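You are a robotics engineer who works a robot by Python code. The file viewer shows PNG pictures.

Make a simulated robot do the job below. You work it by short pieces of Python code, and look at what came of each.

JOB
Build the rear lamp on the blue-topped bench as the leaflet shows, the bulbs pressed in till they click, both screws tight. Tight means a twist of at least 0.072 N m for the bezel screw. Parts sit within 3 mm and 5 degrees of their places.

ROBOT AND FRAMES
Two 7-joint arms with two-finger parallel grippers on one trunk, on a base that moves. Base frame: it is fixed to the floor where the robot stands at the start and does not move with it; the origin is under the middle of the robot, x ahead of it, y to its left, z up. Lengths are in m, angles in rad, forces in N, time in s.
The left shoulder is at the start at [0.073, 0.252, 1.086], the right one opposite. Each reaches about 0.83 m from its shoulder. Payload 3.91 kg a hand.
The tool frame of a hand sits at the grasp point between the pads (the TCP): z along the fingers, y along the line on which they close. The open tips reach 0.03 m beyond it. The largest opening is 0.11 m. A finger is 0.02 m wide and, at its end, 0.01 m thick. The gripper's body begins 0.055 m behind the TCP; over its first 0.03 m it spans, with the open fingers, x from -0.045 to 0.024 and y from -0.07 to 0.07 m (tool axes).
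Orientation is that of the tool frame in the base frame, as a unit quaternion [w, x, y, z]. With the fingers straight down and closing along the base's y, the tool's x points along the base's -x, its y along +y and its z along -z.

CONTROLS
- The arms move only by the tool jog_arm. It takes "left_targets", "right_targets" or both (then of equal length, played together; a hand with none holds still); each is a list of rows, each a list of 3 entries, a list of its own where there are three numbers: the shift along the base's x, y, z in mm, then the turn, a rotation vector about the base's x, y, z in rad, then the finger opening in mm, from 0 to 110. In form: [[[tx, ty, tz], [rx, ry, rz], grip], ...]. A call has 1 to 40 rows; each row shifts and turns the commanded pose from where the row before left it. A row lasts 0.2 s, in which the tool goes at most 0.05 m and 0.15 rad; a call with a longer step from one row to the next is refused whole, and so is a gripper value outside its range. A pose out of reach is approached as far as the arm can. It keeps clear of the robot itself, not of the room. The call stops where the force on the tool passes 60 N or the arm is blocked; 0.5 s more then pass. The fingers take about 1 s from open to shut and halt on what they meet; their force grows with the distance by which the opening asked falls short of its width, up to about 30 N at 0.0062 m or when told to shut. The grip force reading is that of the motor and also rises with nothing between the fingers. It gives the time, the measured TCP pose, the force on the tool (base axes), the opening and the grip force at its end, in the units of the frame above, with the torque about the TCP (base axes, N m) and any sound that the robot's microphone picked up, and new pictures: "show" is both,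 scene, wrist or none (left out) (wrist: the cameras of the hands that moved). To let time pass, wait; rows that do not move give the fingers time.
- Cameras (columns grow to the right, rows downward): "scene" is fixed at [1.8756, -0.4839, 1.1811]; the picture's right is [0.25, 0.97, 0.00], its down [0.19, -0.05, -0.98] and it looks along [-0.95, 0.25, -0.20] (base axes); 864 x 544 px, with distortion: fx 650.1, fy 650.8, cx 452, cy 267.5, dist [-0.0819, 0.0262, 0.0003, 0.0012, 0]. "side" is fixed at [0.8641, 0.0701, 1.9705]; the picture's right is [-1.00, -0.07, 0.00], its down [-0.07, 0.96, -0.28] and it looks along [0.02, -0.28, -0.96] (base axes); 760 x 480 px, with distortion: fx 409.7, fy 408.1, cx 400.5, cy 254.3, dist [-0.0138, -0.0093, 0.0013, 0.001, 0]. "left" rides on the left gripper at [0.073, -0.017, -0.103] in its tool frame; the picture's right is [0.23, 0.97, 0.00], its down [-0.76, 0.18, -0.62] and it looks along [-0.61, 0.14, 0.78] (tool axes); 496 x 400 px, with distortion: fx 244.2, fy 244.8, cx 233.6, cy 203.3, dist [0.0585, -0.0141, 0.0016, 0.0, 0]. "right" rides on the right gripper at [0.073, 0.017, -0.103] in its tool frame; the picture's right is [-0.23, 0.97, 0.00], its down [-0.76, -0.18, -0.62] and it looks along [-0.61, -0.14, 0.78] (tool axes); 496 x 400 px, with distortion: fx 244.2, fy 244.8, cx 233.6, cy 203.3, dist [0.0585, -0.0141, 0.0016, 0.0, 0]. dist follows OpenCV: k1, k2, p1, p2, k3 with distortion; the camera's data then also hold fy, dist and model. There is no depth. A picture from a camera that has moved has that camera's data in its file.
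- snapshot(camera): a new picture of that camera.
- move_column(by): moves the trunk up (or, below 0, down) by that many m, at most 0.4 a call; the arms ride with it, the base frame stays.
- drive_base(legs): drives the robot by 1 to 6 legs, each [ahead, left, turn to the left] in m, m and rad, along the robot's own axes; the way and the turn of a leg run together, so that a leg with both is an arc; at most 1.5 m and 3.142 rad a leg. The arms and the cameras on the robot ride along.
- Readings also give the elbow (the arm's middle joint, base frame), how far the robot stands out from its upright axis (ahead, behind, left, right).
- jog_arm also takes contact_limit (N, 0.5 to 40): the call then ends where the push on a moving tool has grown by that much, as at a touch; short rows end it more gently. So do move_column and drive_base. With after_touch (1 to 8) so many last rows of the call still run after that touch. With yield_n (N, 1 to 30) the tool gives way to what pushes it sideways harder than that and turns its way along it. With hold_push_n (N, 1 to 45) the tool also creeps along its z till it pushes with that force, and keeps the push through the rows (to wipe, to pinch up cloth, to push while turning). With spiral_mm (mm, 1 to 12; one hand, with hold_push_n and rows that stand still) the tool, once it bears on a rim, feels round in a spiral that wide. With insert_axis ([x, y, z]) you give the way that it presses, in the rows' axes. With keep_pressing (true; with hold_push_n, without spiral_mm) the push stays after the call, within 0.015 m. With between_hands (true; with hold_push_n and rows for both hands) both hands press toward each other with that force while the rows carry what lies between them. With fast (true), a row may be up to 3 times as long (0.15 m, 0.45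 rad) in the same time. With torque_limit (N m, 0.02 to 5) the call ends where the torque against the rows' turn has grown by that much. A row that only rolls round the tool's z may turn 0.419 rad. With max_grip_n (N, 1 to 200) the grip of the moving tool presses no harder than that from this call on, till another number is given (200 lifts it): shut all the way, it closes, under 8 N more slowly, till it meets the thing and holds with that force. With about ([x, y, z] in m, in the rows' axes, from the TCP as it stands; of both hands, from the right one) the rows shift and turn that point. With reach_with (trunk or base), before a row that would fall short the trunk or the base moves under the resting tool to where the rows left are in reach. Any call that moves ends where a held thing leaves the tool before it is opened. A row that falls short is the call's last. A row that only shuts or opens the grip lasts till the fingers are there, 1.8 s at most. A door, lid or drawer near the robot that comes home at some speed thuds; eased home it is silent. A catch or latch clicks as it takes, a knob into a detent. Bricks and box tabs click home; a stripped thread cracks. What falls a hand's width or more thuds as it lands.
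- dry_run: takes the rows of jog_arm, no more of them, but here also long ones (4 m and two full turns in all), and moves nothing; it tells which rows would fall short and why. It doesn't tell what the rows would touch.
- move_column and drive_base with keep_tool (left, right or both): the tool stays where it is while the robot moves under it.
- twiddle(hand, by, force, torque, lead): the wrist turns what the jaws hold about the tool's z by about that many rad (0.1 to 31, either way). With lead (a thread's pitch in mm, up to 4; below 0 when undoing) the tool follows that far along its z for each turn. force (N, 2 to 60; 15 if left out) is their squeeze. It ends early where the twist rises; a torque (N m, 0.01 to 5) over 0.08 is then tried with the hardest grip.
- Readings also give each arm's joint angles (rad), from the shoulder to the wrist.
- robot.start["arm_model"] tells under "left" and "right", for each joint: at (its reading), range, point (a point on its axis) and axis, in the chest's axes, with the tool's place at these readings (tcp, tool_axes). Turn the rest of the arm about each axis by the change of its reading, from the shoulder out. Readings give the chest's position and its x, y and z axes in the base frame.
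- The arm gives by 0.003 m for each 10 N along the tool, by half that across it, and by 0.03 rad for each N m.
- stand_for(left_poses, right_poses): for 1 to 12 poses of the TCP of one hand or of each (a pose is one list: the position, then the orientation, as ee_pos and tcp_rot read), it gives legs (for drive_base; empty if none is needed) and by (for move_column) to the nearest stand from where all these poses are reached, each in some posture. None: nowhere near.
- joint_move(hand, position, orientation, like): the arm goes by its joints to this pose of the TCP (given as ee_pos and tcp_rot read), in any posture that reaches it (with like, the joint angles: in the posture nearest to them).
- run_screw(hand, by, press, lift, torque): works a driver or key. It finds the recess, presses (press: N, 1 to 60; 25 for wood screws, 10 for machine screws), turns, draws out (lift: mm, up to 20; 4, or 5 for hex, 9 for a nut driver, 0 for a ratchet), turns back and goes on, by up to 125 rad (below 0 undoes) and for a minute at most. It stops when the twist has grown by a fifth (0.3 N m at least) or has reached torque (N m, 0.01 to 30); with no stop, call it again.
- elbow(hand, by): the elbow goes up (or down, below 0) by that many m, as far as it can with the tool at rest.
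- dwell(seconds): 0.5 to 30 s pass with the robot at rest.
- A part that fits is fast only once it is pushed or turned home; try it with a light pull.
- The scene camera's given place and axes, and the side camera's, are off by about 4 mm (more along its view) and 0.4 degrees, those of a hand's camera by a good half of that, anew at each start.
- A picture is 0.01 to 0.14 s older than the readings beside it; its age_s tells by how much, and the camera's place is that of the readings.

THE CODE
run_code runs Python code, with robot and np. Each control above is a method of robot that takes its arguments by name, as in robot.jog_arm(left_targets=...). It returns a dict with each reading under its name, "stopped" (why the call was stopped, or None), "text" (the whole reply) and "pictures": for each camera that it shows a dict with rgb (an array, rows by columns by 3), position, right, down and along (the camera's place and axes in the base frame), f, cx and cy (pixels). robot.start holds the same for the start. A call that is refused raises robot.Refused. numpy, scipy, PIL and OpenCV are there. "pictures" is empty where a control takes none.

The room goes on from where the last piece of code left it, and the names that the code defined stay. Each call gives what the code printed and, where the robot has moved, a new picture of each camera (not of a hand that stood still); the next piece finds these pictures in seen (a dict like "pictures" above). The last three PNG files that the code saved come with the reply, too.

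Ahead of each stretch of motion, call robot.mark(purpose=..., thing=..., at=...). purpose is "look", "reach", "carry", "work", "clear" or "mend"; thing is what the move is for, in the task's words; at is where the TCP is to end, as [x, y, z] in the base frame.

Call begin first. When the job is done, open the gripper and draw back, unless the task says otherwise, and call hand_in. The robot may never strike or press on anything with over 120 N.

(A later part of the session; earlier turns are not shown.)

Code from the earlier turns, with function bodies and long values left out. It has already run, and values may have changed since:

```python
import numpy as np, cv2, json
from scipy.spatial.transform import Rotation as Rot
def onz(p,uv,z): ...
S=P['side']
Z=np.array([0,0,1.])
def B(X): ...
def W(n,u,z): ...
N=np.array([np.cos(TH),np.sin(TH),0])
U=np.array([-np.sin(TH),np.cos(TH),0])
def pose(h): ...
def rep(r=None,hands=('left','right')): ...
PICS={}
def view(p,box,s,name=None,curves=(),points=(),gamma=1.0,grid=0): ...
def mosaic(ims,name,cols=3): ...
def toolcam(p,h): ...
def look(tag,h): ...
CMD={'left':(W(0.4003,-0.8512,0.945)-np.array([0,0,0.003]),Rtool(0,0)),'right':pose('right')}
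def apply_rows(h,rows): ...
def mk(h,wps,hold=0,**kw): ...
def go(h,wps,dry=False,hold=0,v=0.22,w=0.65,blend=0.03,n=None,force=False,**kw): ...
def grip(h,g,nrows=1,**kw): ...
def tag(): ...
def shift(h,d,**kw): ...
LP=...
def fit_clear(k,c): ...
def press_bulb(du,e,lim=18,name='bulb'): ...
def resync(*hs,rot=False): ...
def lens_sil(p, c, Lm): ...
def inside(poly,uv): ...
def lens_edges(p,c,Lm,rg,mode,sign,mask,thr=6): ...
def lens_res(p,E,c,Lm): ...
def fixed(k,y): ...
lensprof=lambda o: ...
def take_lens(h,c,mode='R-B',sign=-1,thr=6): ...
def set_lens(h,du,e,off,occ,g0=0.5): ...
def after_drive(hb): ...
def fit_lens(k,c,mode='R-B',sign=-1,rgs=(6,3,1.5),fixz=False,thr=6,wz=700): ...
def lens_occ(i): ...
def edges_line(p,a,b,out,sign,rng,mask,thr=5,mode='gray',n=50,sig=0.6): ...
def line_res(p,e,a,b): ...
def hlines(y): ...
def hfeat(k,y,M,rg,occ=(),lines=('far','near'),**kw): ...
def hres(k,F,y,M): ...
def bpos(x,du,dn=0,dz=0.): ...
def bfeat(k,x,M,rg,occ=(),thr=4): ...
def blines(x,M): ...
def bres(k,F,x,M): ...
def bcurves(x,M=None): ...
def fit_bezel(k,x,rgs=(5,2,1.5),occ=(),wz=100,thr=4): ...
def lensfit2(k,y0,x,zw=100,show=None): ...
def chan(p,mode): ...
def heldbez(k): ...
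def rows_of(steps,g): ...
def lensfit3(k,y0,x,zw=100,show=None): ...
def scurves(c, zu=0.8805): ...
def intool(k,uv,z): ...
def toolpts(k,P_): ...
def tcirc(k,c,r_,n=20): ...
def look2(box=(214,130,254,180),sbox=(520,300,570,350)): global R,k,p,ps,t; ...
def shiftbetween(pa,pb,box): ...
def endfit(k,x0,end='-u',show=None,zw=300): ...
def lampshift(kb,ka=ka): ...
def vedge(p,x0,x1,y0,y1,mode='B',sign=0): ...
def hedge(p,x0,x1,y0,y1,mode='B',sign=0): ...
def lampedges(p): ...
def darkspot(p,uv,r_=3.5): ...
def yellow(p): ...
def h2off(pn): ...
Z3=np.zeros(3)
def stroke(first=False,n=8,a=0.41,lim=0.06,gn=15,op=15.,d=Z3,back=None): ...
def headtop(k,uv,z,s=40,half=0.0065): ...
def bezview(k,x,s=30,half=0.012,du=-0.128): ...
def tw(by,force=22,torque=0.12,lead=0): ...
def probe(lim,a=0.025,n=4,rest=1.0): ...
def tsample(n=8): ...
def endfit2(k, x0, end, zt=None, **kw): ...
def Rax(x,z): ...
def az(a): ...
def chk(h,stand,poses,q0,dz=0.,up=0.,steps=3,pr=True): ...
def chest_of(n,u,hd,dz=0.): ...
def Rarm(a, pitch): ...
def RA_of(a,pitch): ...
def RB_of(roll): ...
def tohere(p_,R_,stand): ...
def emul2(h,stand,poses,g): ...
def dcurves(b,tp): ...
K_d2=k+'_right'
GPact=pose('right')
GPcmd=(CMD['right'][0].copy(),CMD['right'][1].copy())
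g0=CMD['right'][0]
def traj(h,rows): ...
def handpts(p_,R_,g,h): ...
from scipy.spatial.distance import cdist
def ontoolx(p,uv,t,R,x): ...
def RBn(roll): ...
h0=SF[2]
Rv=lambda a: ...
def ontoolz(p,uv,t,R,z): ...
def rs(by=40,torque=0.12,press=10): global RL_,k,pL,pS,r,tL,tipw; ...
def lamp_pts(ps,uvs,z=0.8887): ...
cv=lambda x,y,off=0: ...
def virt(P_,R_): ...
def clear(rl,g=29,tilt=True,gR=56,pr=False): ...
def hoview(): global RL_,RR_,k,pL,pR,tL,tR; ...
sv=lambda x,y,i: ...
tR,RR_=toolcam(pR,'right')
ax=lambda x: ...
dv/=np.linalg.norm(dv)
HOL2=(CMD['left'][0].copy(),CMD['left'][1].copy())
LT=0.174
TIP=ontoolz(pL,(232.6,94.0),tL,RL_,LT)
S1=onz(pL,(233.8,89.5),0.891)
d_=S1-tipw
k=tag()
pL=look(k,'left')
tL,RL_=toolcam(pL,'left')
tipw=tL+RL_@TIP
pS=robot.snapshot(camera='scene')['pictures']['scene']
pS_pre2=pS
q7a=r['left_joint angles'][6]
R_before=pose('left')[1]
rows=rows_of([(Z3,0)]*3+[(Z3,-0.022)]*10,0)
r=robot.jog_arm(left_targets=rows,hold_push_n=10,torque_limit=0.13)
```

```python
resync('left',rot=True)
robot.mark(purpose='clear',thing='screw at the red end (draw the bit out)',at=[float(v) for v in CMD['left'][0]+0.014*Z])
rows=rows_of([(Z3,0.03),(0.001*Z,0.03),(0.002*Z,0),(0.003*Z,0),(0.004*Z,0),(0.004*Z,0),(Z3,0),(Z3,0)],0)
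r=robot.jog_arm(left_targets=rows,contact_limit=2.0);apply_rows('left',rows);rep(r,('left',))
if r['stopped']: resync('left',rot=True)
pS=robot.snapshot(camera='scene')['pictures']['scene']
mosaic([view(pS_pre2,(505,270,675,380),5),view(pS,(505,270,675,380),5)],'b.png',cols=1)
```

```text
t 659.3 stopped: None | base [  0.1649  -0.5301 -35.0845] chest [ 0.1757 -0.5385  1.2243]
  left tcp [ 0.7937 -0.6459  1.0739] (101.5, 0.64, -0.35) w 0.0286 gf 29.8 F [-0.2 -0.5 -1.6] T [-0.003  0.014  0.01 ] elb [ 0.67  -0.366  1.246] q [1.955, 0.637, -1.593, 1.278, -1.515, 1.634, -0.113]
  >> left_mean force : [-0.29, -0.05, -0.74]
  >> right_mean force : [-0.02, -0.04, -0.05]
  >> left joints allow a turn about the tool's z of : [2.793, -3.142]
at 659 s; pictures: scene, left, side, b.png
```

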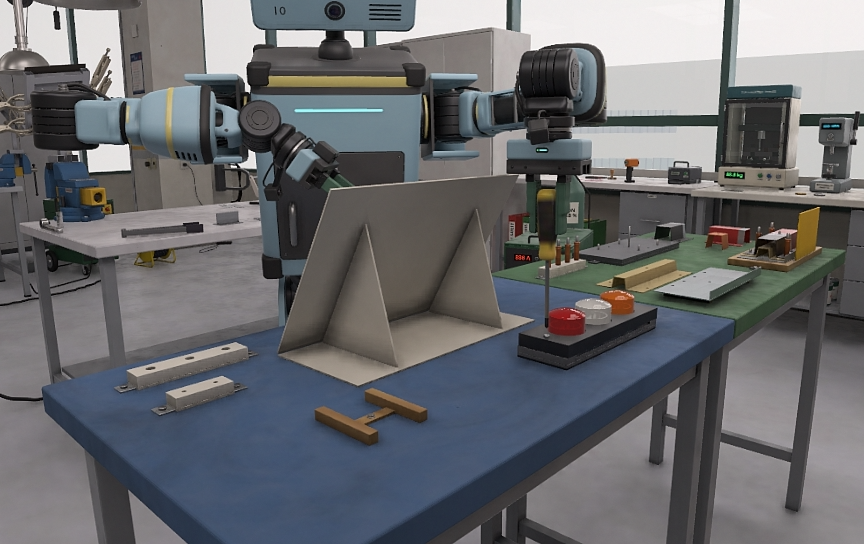

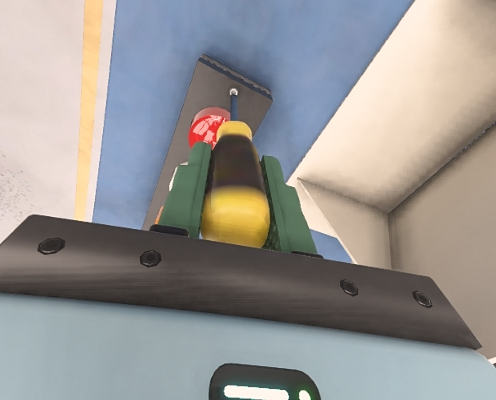

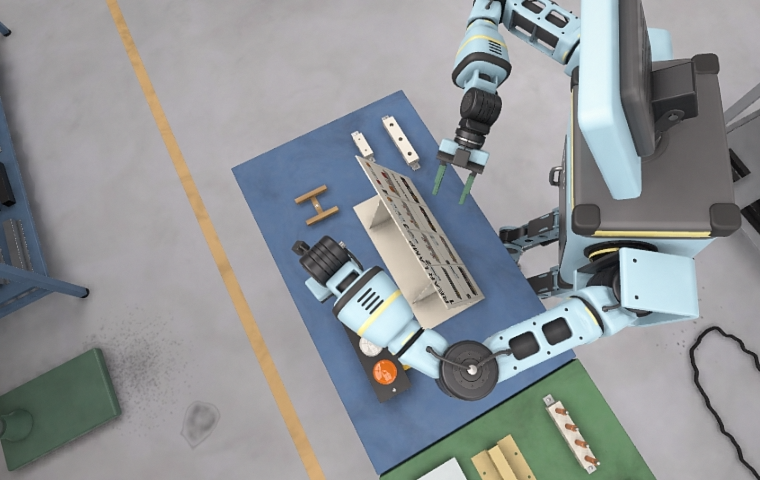

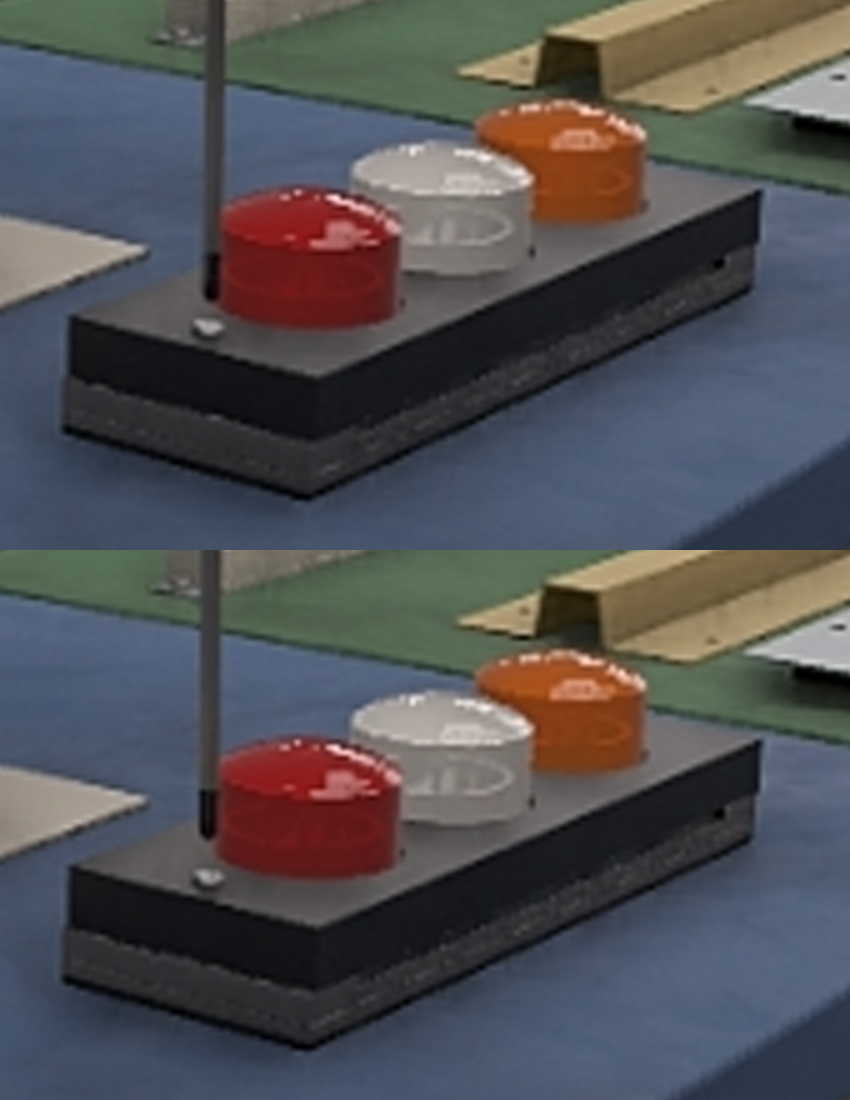

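```python
Hp=HOL2[0]+RR_[:,2]*0.002+dv*0.001
c0=CMD['left'][0]
wl=[(c0+0.065*Z,None,None),(W(0.69,-0.41,1.17),Rv(h0+80),None),(W(0.54,-0.43,1.22),Rv(h0+40),None),(W(0.515,-0.58,1.215),Rv(h0+5),None),(Hp-dv*0.065,HOL2[1],None),(Hp,HOL2[1],None)]
clear(mk('left',wl,blend=0.02,v=0.2),tilt=False)
robot.mark(purpose='carry',thing='screwdriver (back to the right hand)',at=[float(v) for v in Hp])
r=go('left',wl,v=0.2,blend=0.02,hold=3)
hoview()
```

```text
min L-R, R-drv, L-leaf, drv-leaf [0.0194 0.0216 0.0332 0.0446] 28 every row is in reach
t 665.6 stopped: None | base [  0.1649  -0.5301 -35.0845] chest [ 0.1755 -0.5388  1.2234]
  left tcp [ 0.491  -0.7024  1.1099] (-49.85, -0.3, -33.78) w 0.0286 gf 30.5 F [-0.4 -0.4 -1.6] T [ 0.047 -0.019 -0.01 ] elb [ 0.671 -0.35   1.192] q [1.738, 0.679, -1.264, 2.084, -1.295, 1.278, -2.009]
  >> left_mean force : [0.21, 0.02, -0.43]
  >> right_mean force : [0.2, 0.1, -0.05]
  >> left joints allow a turn about the tool's z of : [1.047, -6.109]
   cam-derived tcp [ 0.4898 -0.703   1.1095] (-49.81, -0.3, -33.97) | cmd [ 0.4922 -0.7019  1.111 ] (-50.09, -0.15, -34.13)
   cam-derived tcp [ 0.4578 -0.7321  1.082 ] (39.85, 52.11, 0.12) | cmd [ 0.4556 -0.7308  1.082 ] (39.92, 52.0, 0.0)
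left in right frame [-0.0482  0.0019  0.0172] z [ 0.9977 -0.0006  0.0683]
at 666 s; pictures: scene, left, side, a.png, b.png
```

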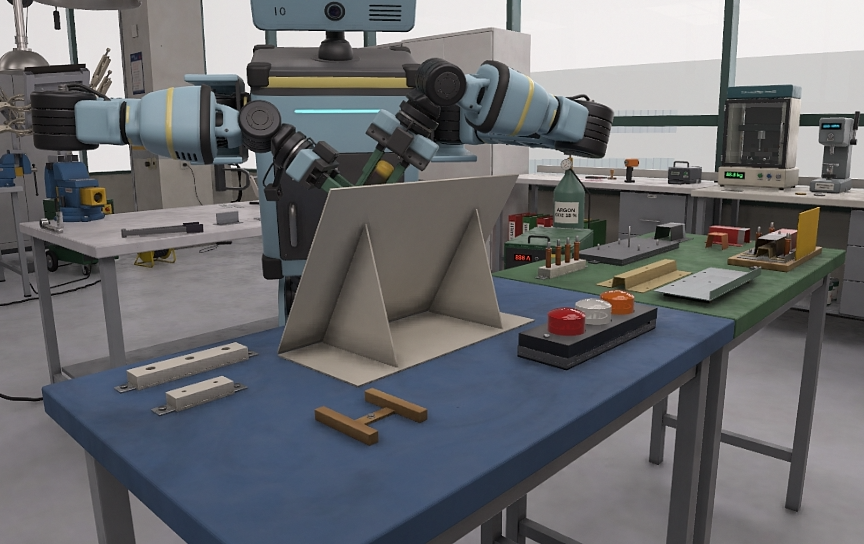

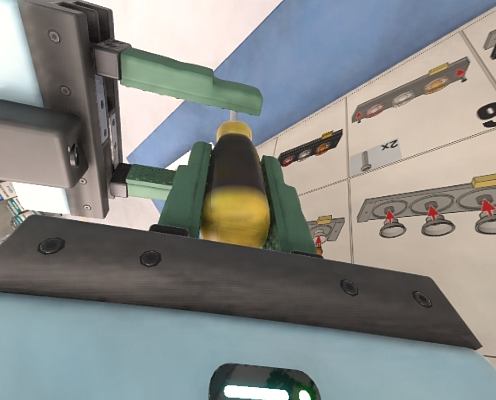

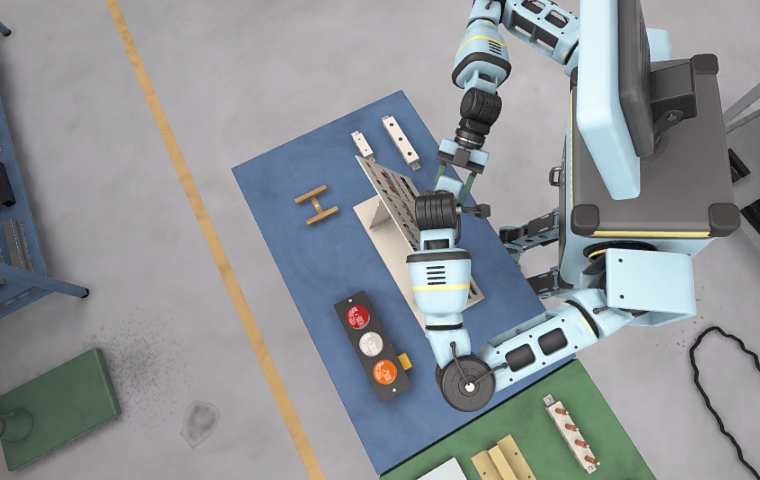

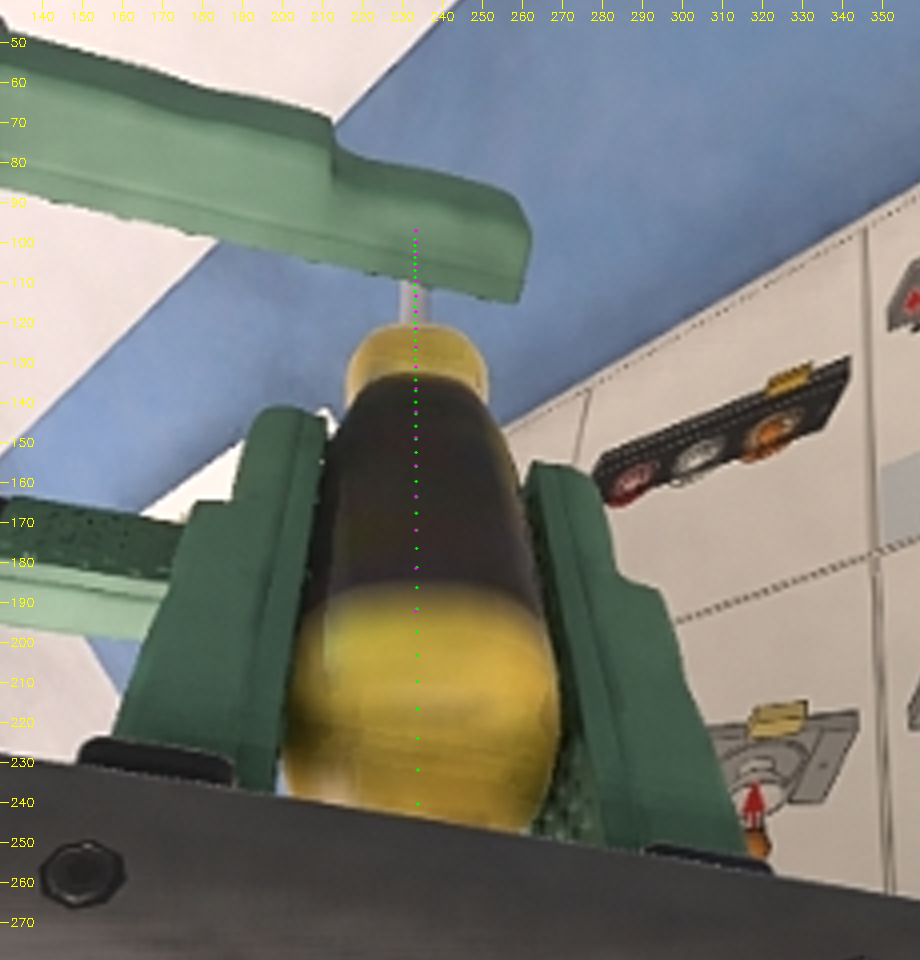

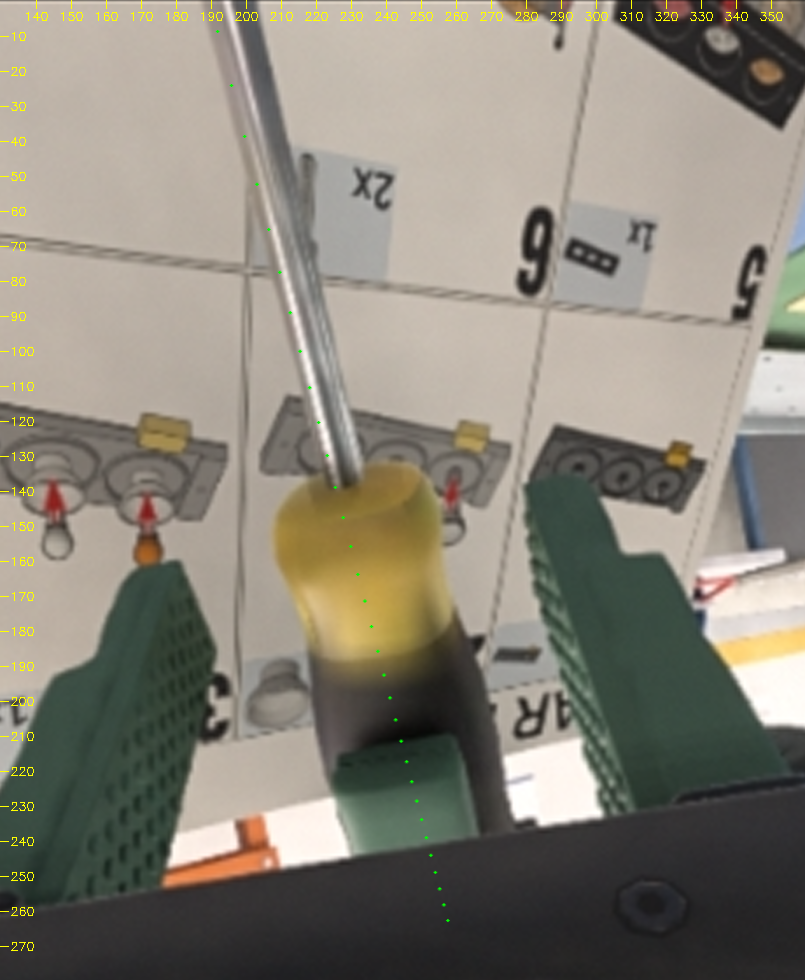

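```python
robot.mark(purpose='reach',thing='screwdriver (collar, with the right hand)',at=[float(v) for v in tR])
d_=RR_@np.array([0.003,0.0016,-0.0018])
rows=[[[float(v) for v in d_*1000],[0,0,0],48.],[[0,0,0],[0,0,0],40.],[[0,0,0],[0,0,0],0.],[[0,0,0],[0,0,0],0.]]
r=robot.jog_arm(right_targets=rows,max_grip_n=200);apply_rows('right',rows);rep(r)
hoview()
```

```text
t 666.8 stopped: None | base [  0.1649  -0.5301 -35.0845] chest [ 0.1755 -0.5388  1.2234]
  left tcp [ 0.4912 -0.7024  1.1099] (-49.76, -0.17, -33.88) w 0.0286 gf 29.5 F [ 1.3  0.2 -0.8] T [-0.004 -0.081 -0.02 ] elb [ 0.671 -0.35   1.192] q [1.738, 0.679, -1.264, 2.084, -1.295, 1.278, -2.009]
  right tcp [ 0.4539 -0.7317  1.0805] (39.55, 52.27, 0.12) w 0.0266 gf 30.0 F [-0.6  0.  -0.6] T [0.014 0.003 0.02 ] elb [ 0.153 -1.076  1.21 ] q [1.85, 0.726, -1.635, 2.36, -2.04, 0.682, -2.609]
  >> left_mean force : [0.68, 0.23, -1.01]
  >> right_mean force : [-0.5, -0.2, 0.14]
  >> right joints allow a turn about the tool's z of : [6.283, -1.396]
   cam-derived tcp [ 0.4899 -0.703   1.1095] (-49.81, -0.24, -33.94) | cmd [ 0.4922 -0.7019  1.111 ] (-50.09, -0.15, -34.13)
   cam-derived tcp [ 0.454  -0.7319  1.08  ] (39.76, 52.13, 0.22) | cmd [ 0.4521 -0.7316  1.0808] (39.92, 52.0, 0.0)
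left in right frame [-0.0516 -0.0006  0.0183] z [ 0.9976 -0.0039  0.0684]
at 667 s; pictures: scene, right, side, a.png, b.png
```

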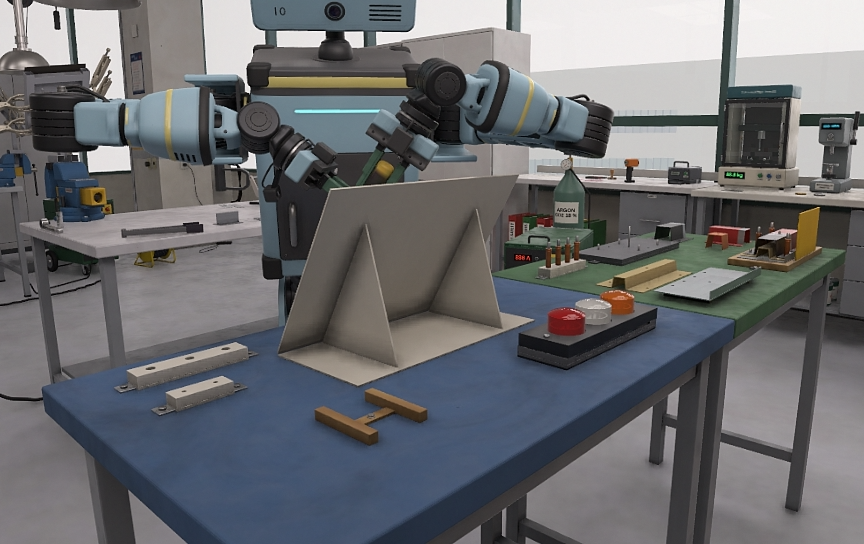

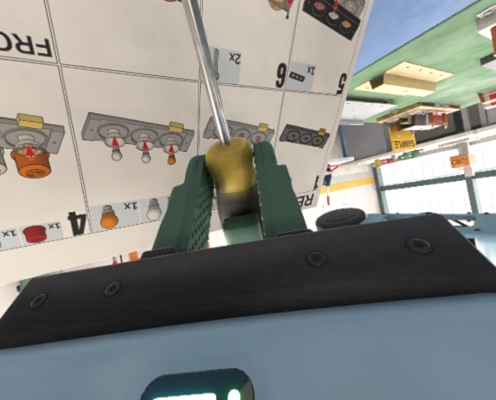

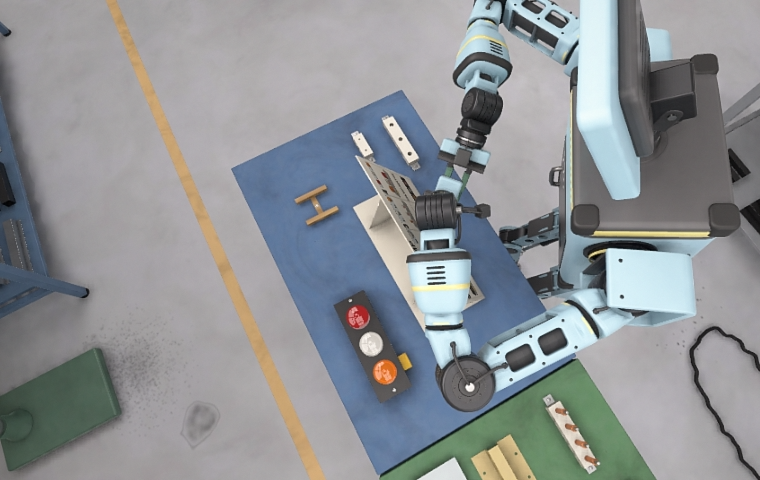

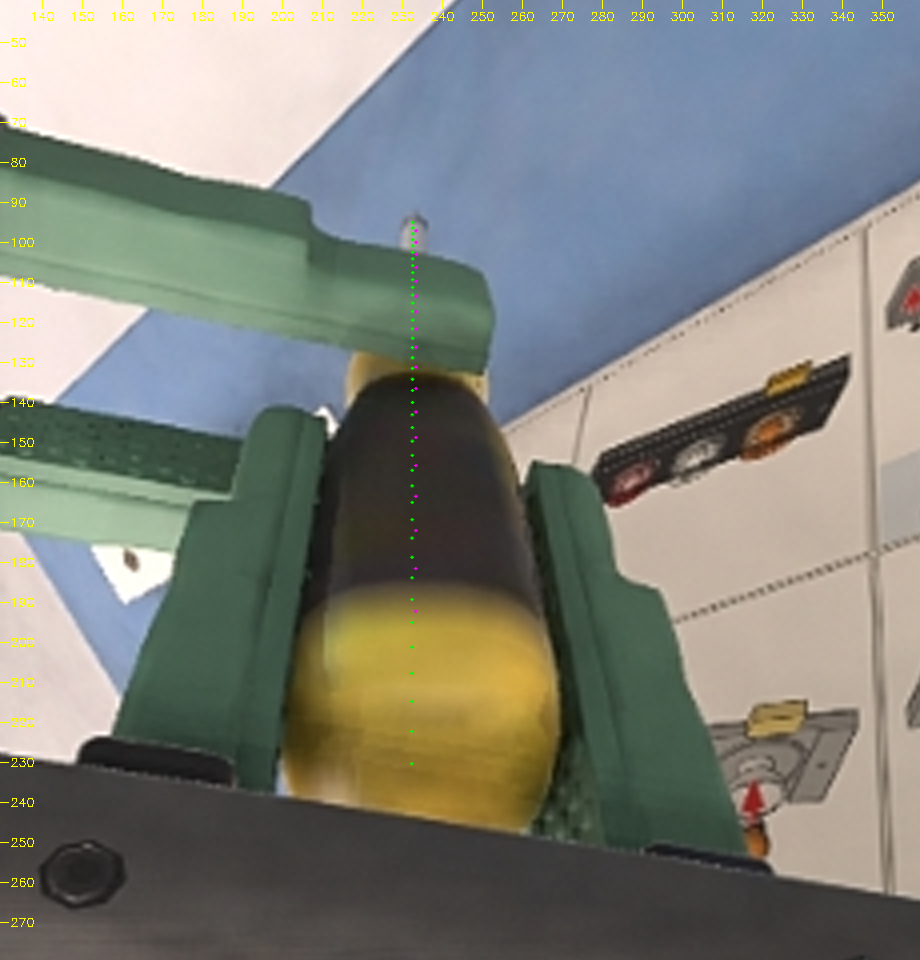

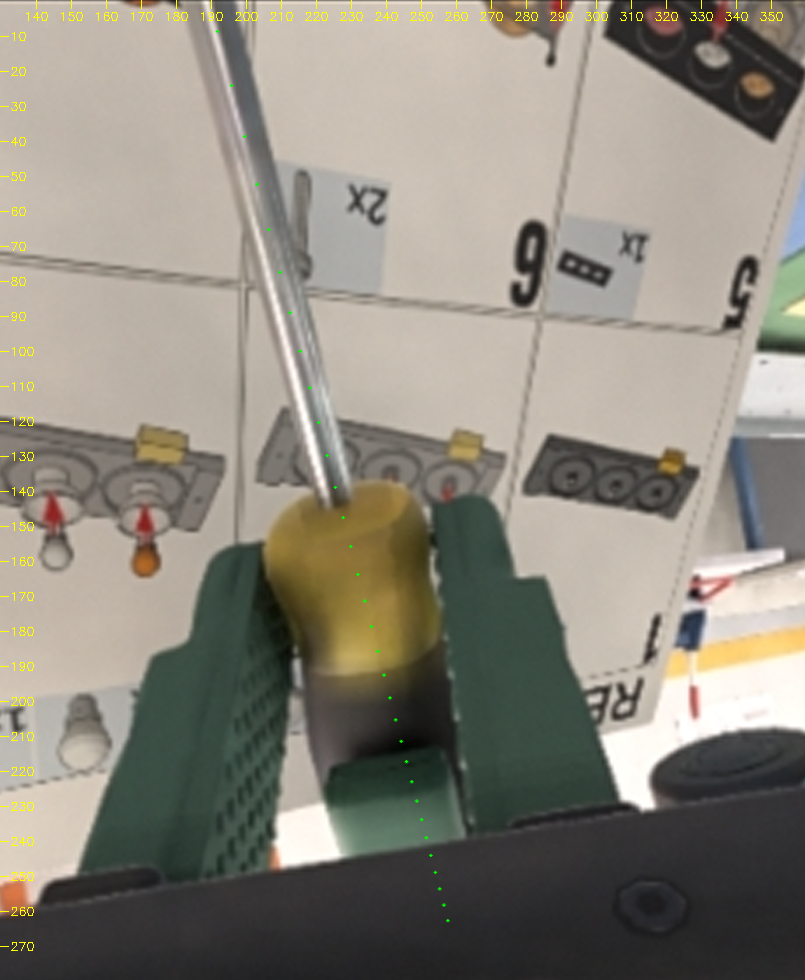

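```python
robot.mark(purpose='clear',thing='screwdriver (left hand lets go)',at=[float(v) for v in W(0.555,-0.55,1.22)])
r=grip('left',54)
cL=CMD['left']
rl=mk('left',[(cL[0]-dv*0.08,None,54),(W(0.555,-0.55,1.22),Rv(h0+5),54)])
rr=mk('right',[(g0+0.125*Z-0.05*U+0.025*N,RA_of(150,14),None),(g0+0.055*Z,GPcmd[1],None),(g0+0.012*Z,GPcmd[1],None)],blend=0.02)
dl_=4
rr=[[[0,0,0],[0,0,0],0.]]*dl_+rr+[[[0,0,0],[0,0,0],0.]]*2
rl=rl+[[[0,0,0],[0,0,0],54.]]*(len(rr)-len(rl));o=[]
for (pl,Rl,gl),(pr_,Rr,gr) in zip(traj('left',rl),traj('right',rr)):
    L_=handpts(pl,Rl,gl,'left');R_=handpts(pr_,Rr,27,'right');D_=pr_+np.array([ax(x) for x in np.linspace(-0.088,0.12,30)])@Rr.T
    RBp=np.array([B(x) for x in R_]);DBp=np.array([B(x) for x in D_]);LB=np.array([B(x) for x in L_])
    o.append((cdist(L_,R_).min(),cdist(L_,D_).min(),cdist(LB,LP).min(),cdist(RBp,LP).min(),cdist(DBp,LP).min(),DBp[:,2].min()))
o=np.array(o);print(o.round(3))
d=robot.dry_run(left_targets=rl,right_targets=rr)['text'];print(d,len(rr))
```

```text
t 667.6 stopped: None | base [  0.1649  -0.5301 -35.0845] chest [ 0.1755 -0.5388  1.2234]
  left tcp [ 0.4912 -0.7024  1.11  ] (-49.76, -0.17, -33.88) w 0.0539 gf 0.0 F [-0.7 -0.   0.3] T [ 0.025 -0.016  0.   ] elb [ 0.671 -0.35   1.192] q [1.738, 0.679, -1.264, 2.084, -1.295, 1.278, -2.009]
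  >> left_mean force : [0.47, 0.08, -0.24]
  >> right_mean force : [-0.23, -0.14, 0.02]
  >> left joints allow a turn about the tool's z of : [1.047, -6.109]
[[0.029 0.025 0.034 0.093 0.108 0.968]
 [0.046 0.025 0.046 0.093 0.108 0.968]
 [0.072 0.028 0.07  0.093 0.108 0.968]
 [0.09  0.035 0.075 0.093 0.108 0.968]
 [0.106 0.052 0.074 0.092 0.111 0.967]
 [0.118 0.076 0.074 0.09  0.105 0.964]
 [0.125 0.104 0.077 0.088 0.094 0.962]
 [0.132 0.131 0.082 0.086 0.085 0.96 ]
 [0.132 0.15  0.085 0.085 0.076 0.958]
 [0.125 0.161 0.085 0.085 0.067 0.957]
 [0.119 0.173 0.085 0.086 0.061 0.957]
 [0.111 0.185 0.085 0.083 0.055 0.956]
 [0.101 0.197 0.085 0.079 0.05  0.956]
 [0.09  0.21  0.085 0.075 0.047 0.955]
 [0.081 0.222 0.085 0.072 0.045 0.955]
 [0.08  0.234 0.085 0.068 0.045 0.952]
 [0.085 0.246 0.085 0.066 0.047 0.946]
 [0.09  0.257 0.085 0.063 0.051 0.941]
 [0.096 0.265 0.085 0.061 0.055 0.935]
 [0.101 0.273 0.085 0.059 0.06  0.93 ]
 [0.106 0.281 0.085 0.058 0.065 0.925]
 [0.111 0.288 0.085 0.057 0.071 0.92 ]
 [0.119 0.295 0.085 0.055 0.077 0.913]
 [0.144 0.32  0.085 0.042 0.066 0.887]
 [0.16  0.336 0.085 0.033 0.057 0.87 ]
 [0.16  0.336 0.085 0.033 0.057 0.87 ]
 [0.16  0.336 0.085 0.033 0.057 0.87 ]]
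every row is in reach 27
at 668 s; pictures: scene, left, side
```

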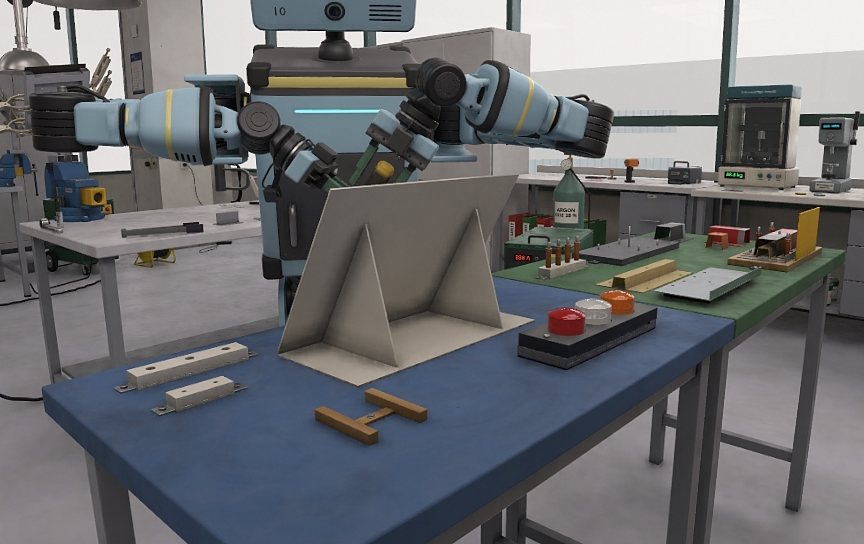

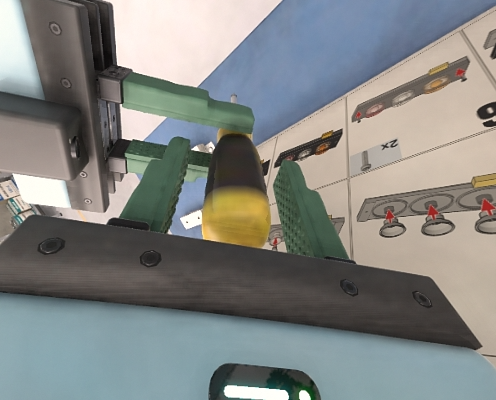

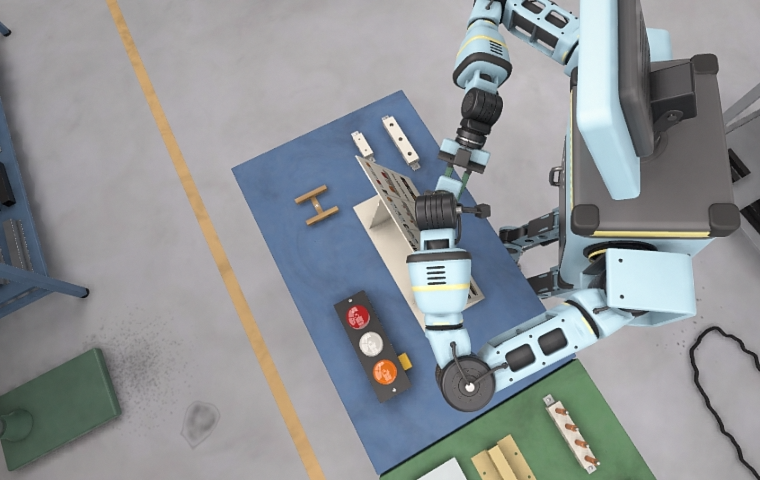

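```python
robot.mark(purpose='carry',thing='screwdriver (back to its place)',at=[float(v) for v in g0])
r=robot.jog_arm(left_targets=rl,right_targets=rr);apply_rows('left',rl);apply_rows('right',rr);rep(r)
k=tag();pR=look(k,'right')
mosaic([view(PICS[K_d2],(100,0,400,300),2.5),view(pR,(100,0,400,300),2.5)],'a.png')
print(B(GPact[0]))
```

```text
t 673.1 stopped: None | base [  0.1649  -0.5301 -35.0845] chest [ 0.1762 -0.5381  1.2245]
  left tcp [ 0.5549 -0.5497  1.2192] (-29.87, 0.0, 0.11) w 0.0539 gf 0.0 F [-0.3 -0.1  1.3] T [ 0.004 -0.05   0.   ] elb [ 0.652 -0.275  1.311] q [2.232, 0.88, -1.339, 2.164, -1.066, 1.852, -1.663]
  right tcp [ 0.4175 -0.6422  0.8983] (-85.57, 0.2, -0.15) w 0.0266 gf 29.8 F [-0.1 -0.1  0.4] T [-0.031  0.008  0.03 ] elb [ 0.301 -0.927  1.089] q [1.466, 0.07, -1.663, 1.946, -1.976, 1.611, -0.375]
  >> left_mean force : [-0.06, 0.03, -0.05]
  >> right_mean force : [-0.66, 0.31, 0.29]
  >> left joints allow a turn about the tool's z of : [1.396, -4.887]
  >> right joints allow a turn about the tool's z of : [3.665, -2.618]
   cam-derived tcp [ 0.4179 -0.6427  0.8982] (-85.43, 0.1, -0.16) | cmd [ 0.415 -0.642  0.899] (-85.2, 0.0, 0.0)
[ 0.417  -0.644   0.8869]
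at 673 s; pictures: scene, right, left, side, a.png
```

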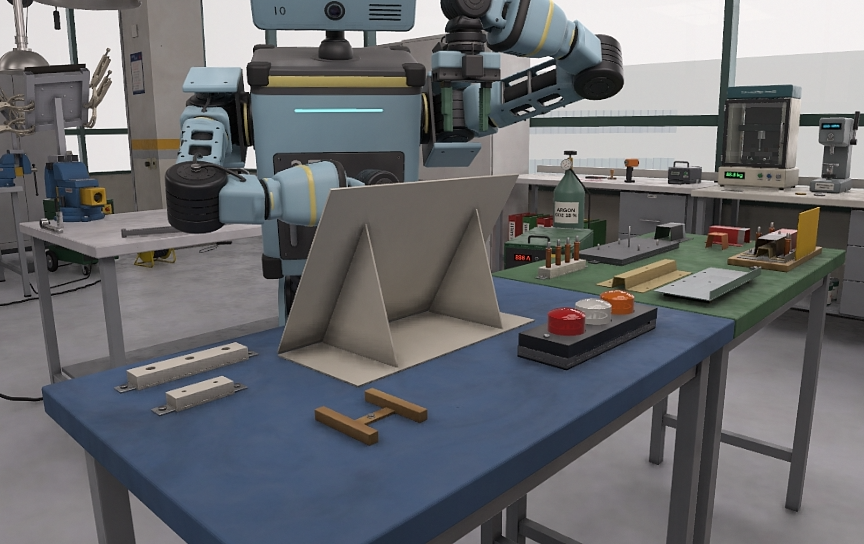

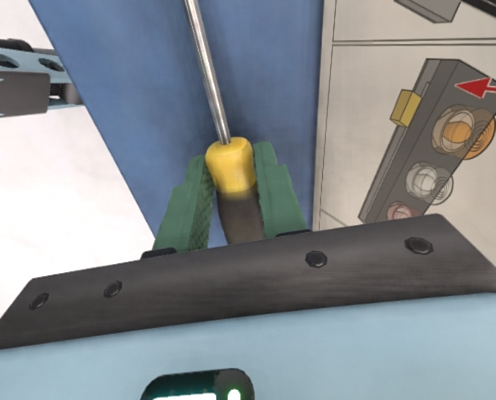

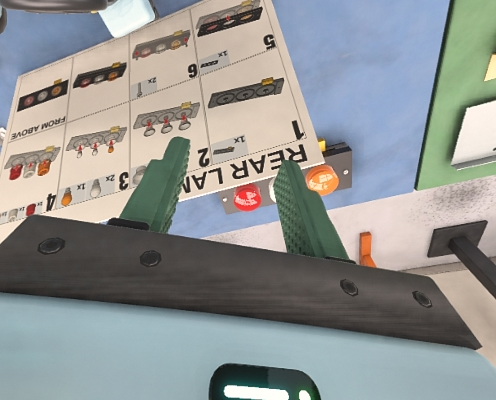

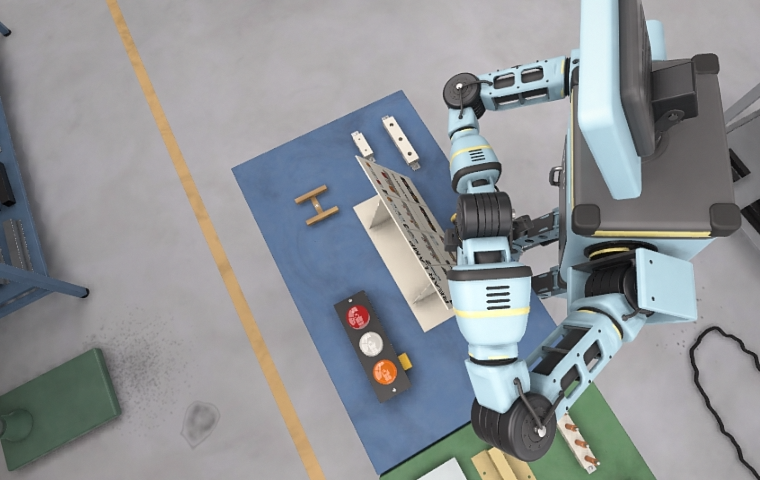

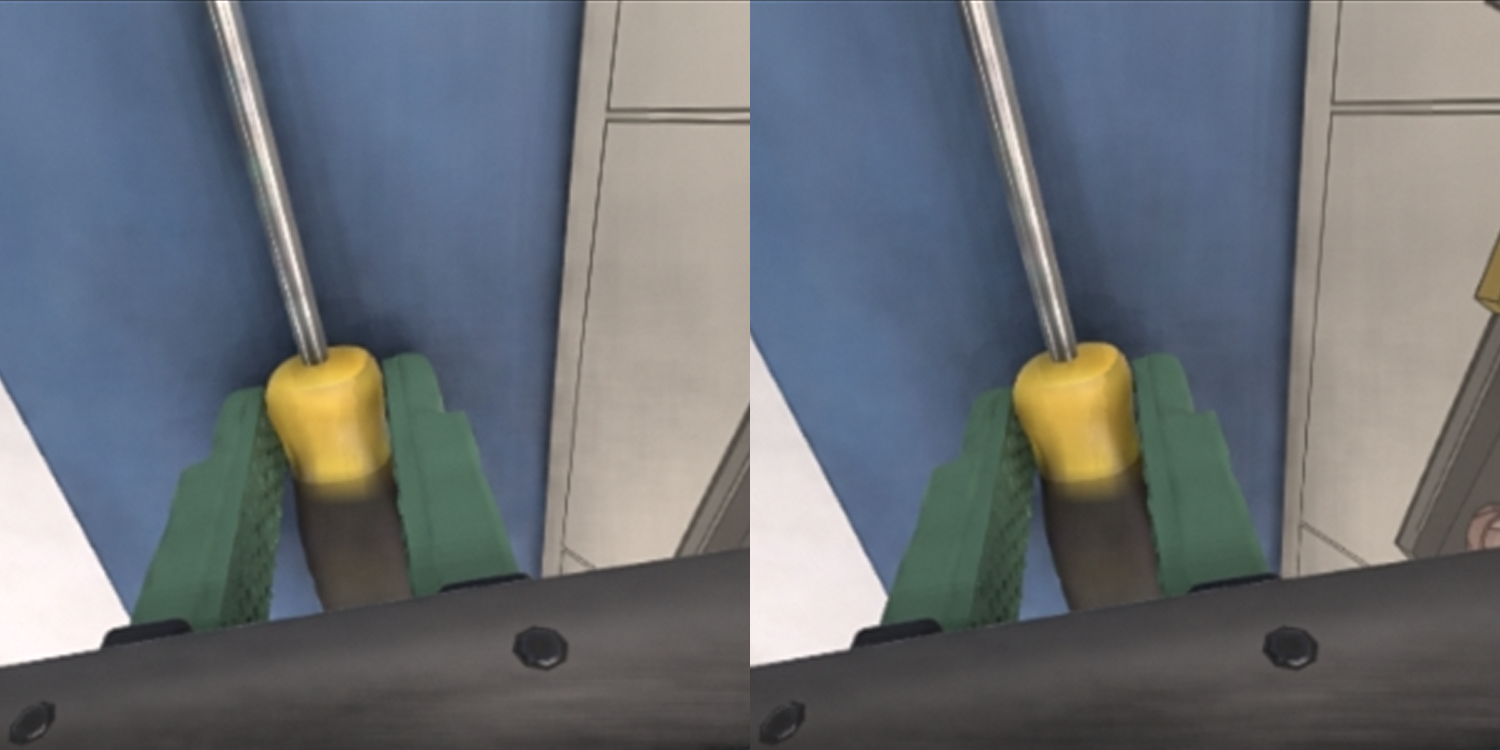

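```python
rows=rows_of([(-0.004*Z,0)]*2+[(-0.002*Z,0)]*4+[(Z3,0)],0)
r=robot.jog_arm(right_targets=rows,contact_limit=3);apply_rows('right',rows);rep(r,('right',))
if r['stopped']: resync('right')
```

```text
t 674.9 stopped: stopped in row 6 (right hand): the force on the tool changed by as much as was asked; the commanded pose now lies on the row's line, as far along as the tool got | base [  0.1649  -0.5301 -35.0845] chest [ 0.1762 -0.5381  1.2245]
  right tcp [ 0.4178 -0.643   0.8856] (-85.57, 0.2, -0.15) w 0.0266 gf 29.9 F [-0.1  0.7 -0.5] T [ 0.    0.   -0.03] elb [ 0.297 -0.93   1.081] q [1.452, 0.072, -1.684, 1.93, -1.997, 1.59, -0.386]
  >> right joints allow a turn about the tool's z of : [3.665, -2.618]
  >> stopped in row 6 (right hand) : the force on the tool changed by as much as was asked; the commanded pose now lies on the row's line, as far along as the tool got
at 675 s; pictures: scene, right, side
```

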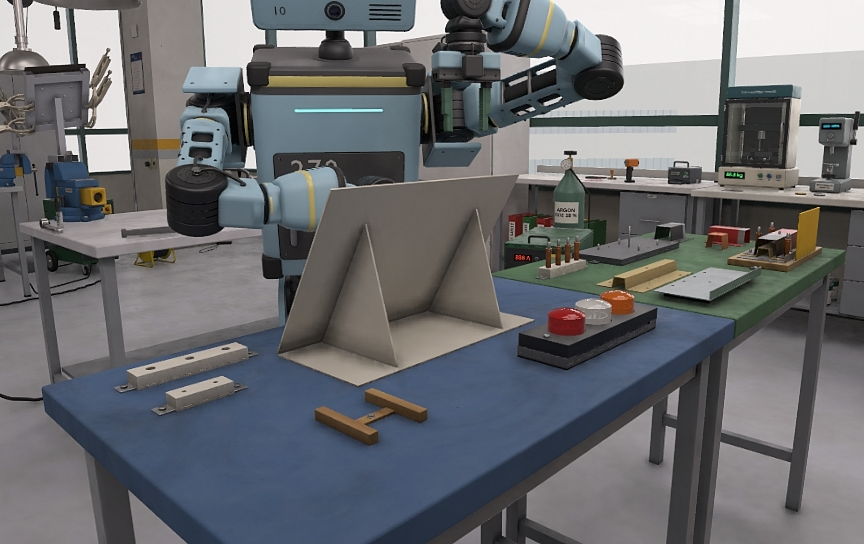

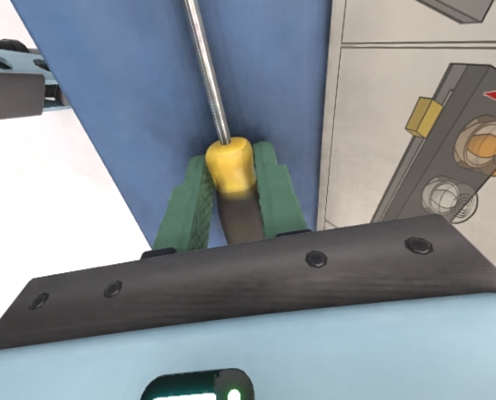

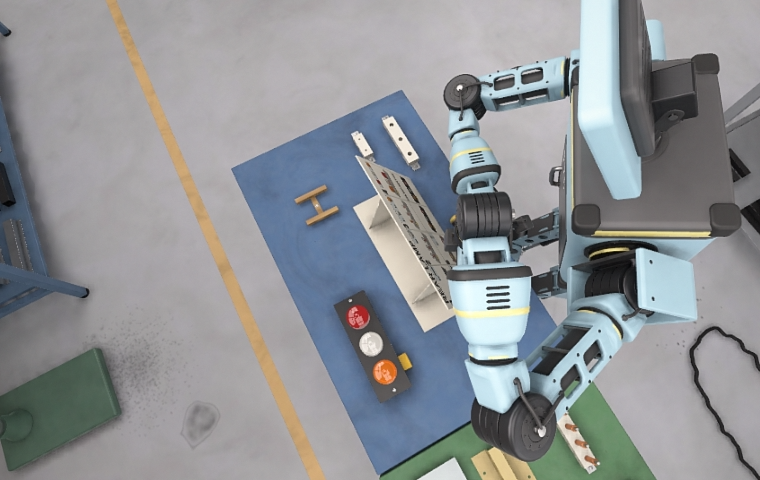

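```python
endp=W(0.418,-0.67,1.0)
robot.mark(purpose='clear',thing='screwdriver',at=[float(v) for v in endp])
r=grip('right',54)
r=go('right',[(CMD['right'][0]+0.05*Z,None,54),(endp,None,60)],v=0.16,hold=1)
k=tag();pR=look(k,'right');rep()
view(pR,(0,0,496,400),2,'a.png',curves=dcurves(W(0.4235,-0.731,0.869),W(0.405,-0.524,0.856)))
pS=robot.snapshot(camera='scene')['pictures']['scene'];pD=robot.snapshot(camera='side')['pictures']['side']
view(pS,(505,275,675,380),8,'b.png')
box=(200,70,600,470)
mosaic([view(S,box,2),view(pD,box,2)],'c.png')
```

```text
t 675.4 stopped: None | base [  0.1649  -0.5301 -35.0845] chest [ 0.1762 -0.5381  1.2245]
  right tcp [ 0.4178 -0.643   0.8855] (-85.57, 0.2, -0.15) w 0.0545 gf 0.1 F [0.9 0.7 0.1] T [-0.031  0.044  0.03 ] elb [ 0.297 -0.93   1.081] q [1.452, 0.072, -1.684, 1.93, -1.997, 1.59, -0.386]
  >> left_mean force : [0.09, 0.03, 0.01]
  >> right_mean force : [0.01, -0.15, 0.4]
  >> right joints allow a turn about the tool's z of : [3.665, -2.618]
t 677.1 stopped: None | base [  0.1649  -0.5301 -35.0845] chest [ 0.1765 -0.5382  1.2241]
  right tcp [ 0.4175 -0.6674  1.0027] (-85.57, -0.05, 0.1) w 0.0624 gf 0.1 F [ 0.7  0.4 -0.6] T [-0.041 -0.009  0.   ] elb [ 0.305 -0.95   1.153] q [1.644, 0.12, -1.48, 2.059, -1.733, 1.728, -0.347]
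  >> right joints allow a turn about the tool's z of : [3.316, -2.618]
   cam-derived tcp [ 0.4171 -0.6681  1.0034] (-85.39, 0.03, -0.0) | cmd [ 0.418 -0.67   1.   ] (-85.2, 0.0, 0.0)
t 677.1 stopped: None | base [  0.1649  -0.5301 -35.0845] chest [ 0.1765 -0.5382  1.2241]
  left tcp [ 0.555  -0.5496  1.219 ] (-29.99, 0.01, 0.23) w 0.0539 gf 0.0 F [ 0.3 -0.1  0.6] T [ 0.    0.   -0.02] elb [ 0.651 -0.275  1.311] q [2.234, 0.88, -1.339, 2.162, -1.065, 1.852, -1.663]
  right tcp [ 0.4175 -0.6674  1.0027] (-85.57, -0.05, 0.1) w 0.0624 gf 0.1 F [ 0.7  0.4 -0.6] T [-0.041 -0.009  0.   ] elb [ 0.305 -0.95   1.153] q [1.644, 0.12, -1.48, 2.059, -1.733, 1.728, -0.347]
  >> right joints allow a turn about the tool's z of : [3.316, -2.618]
at 677 s; pictures: scene, right, side, a.png, b.png, c.png
```

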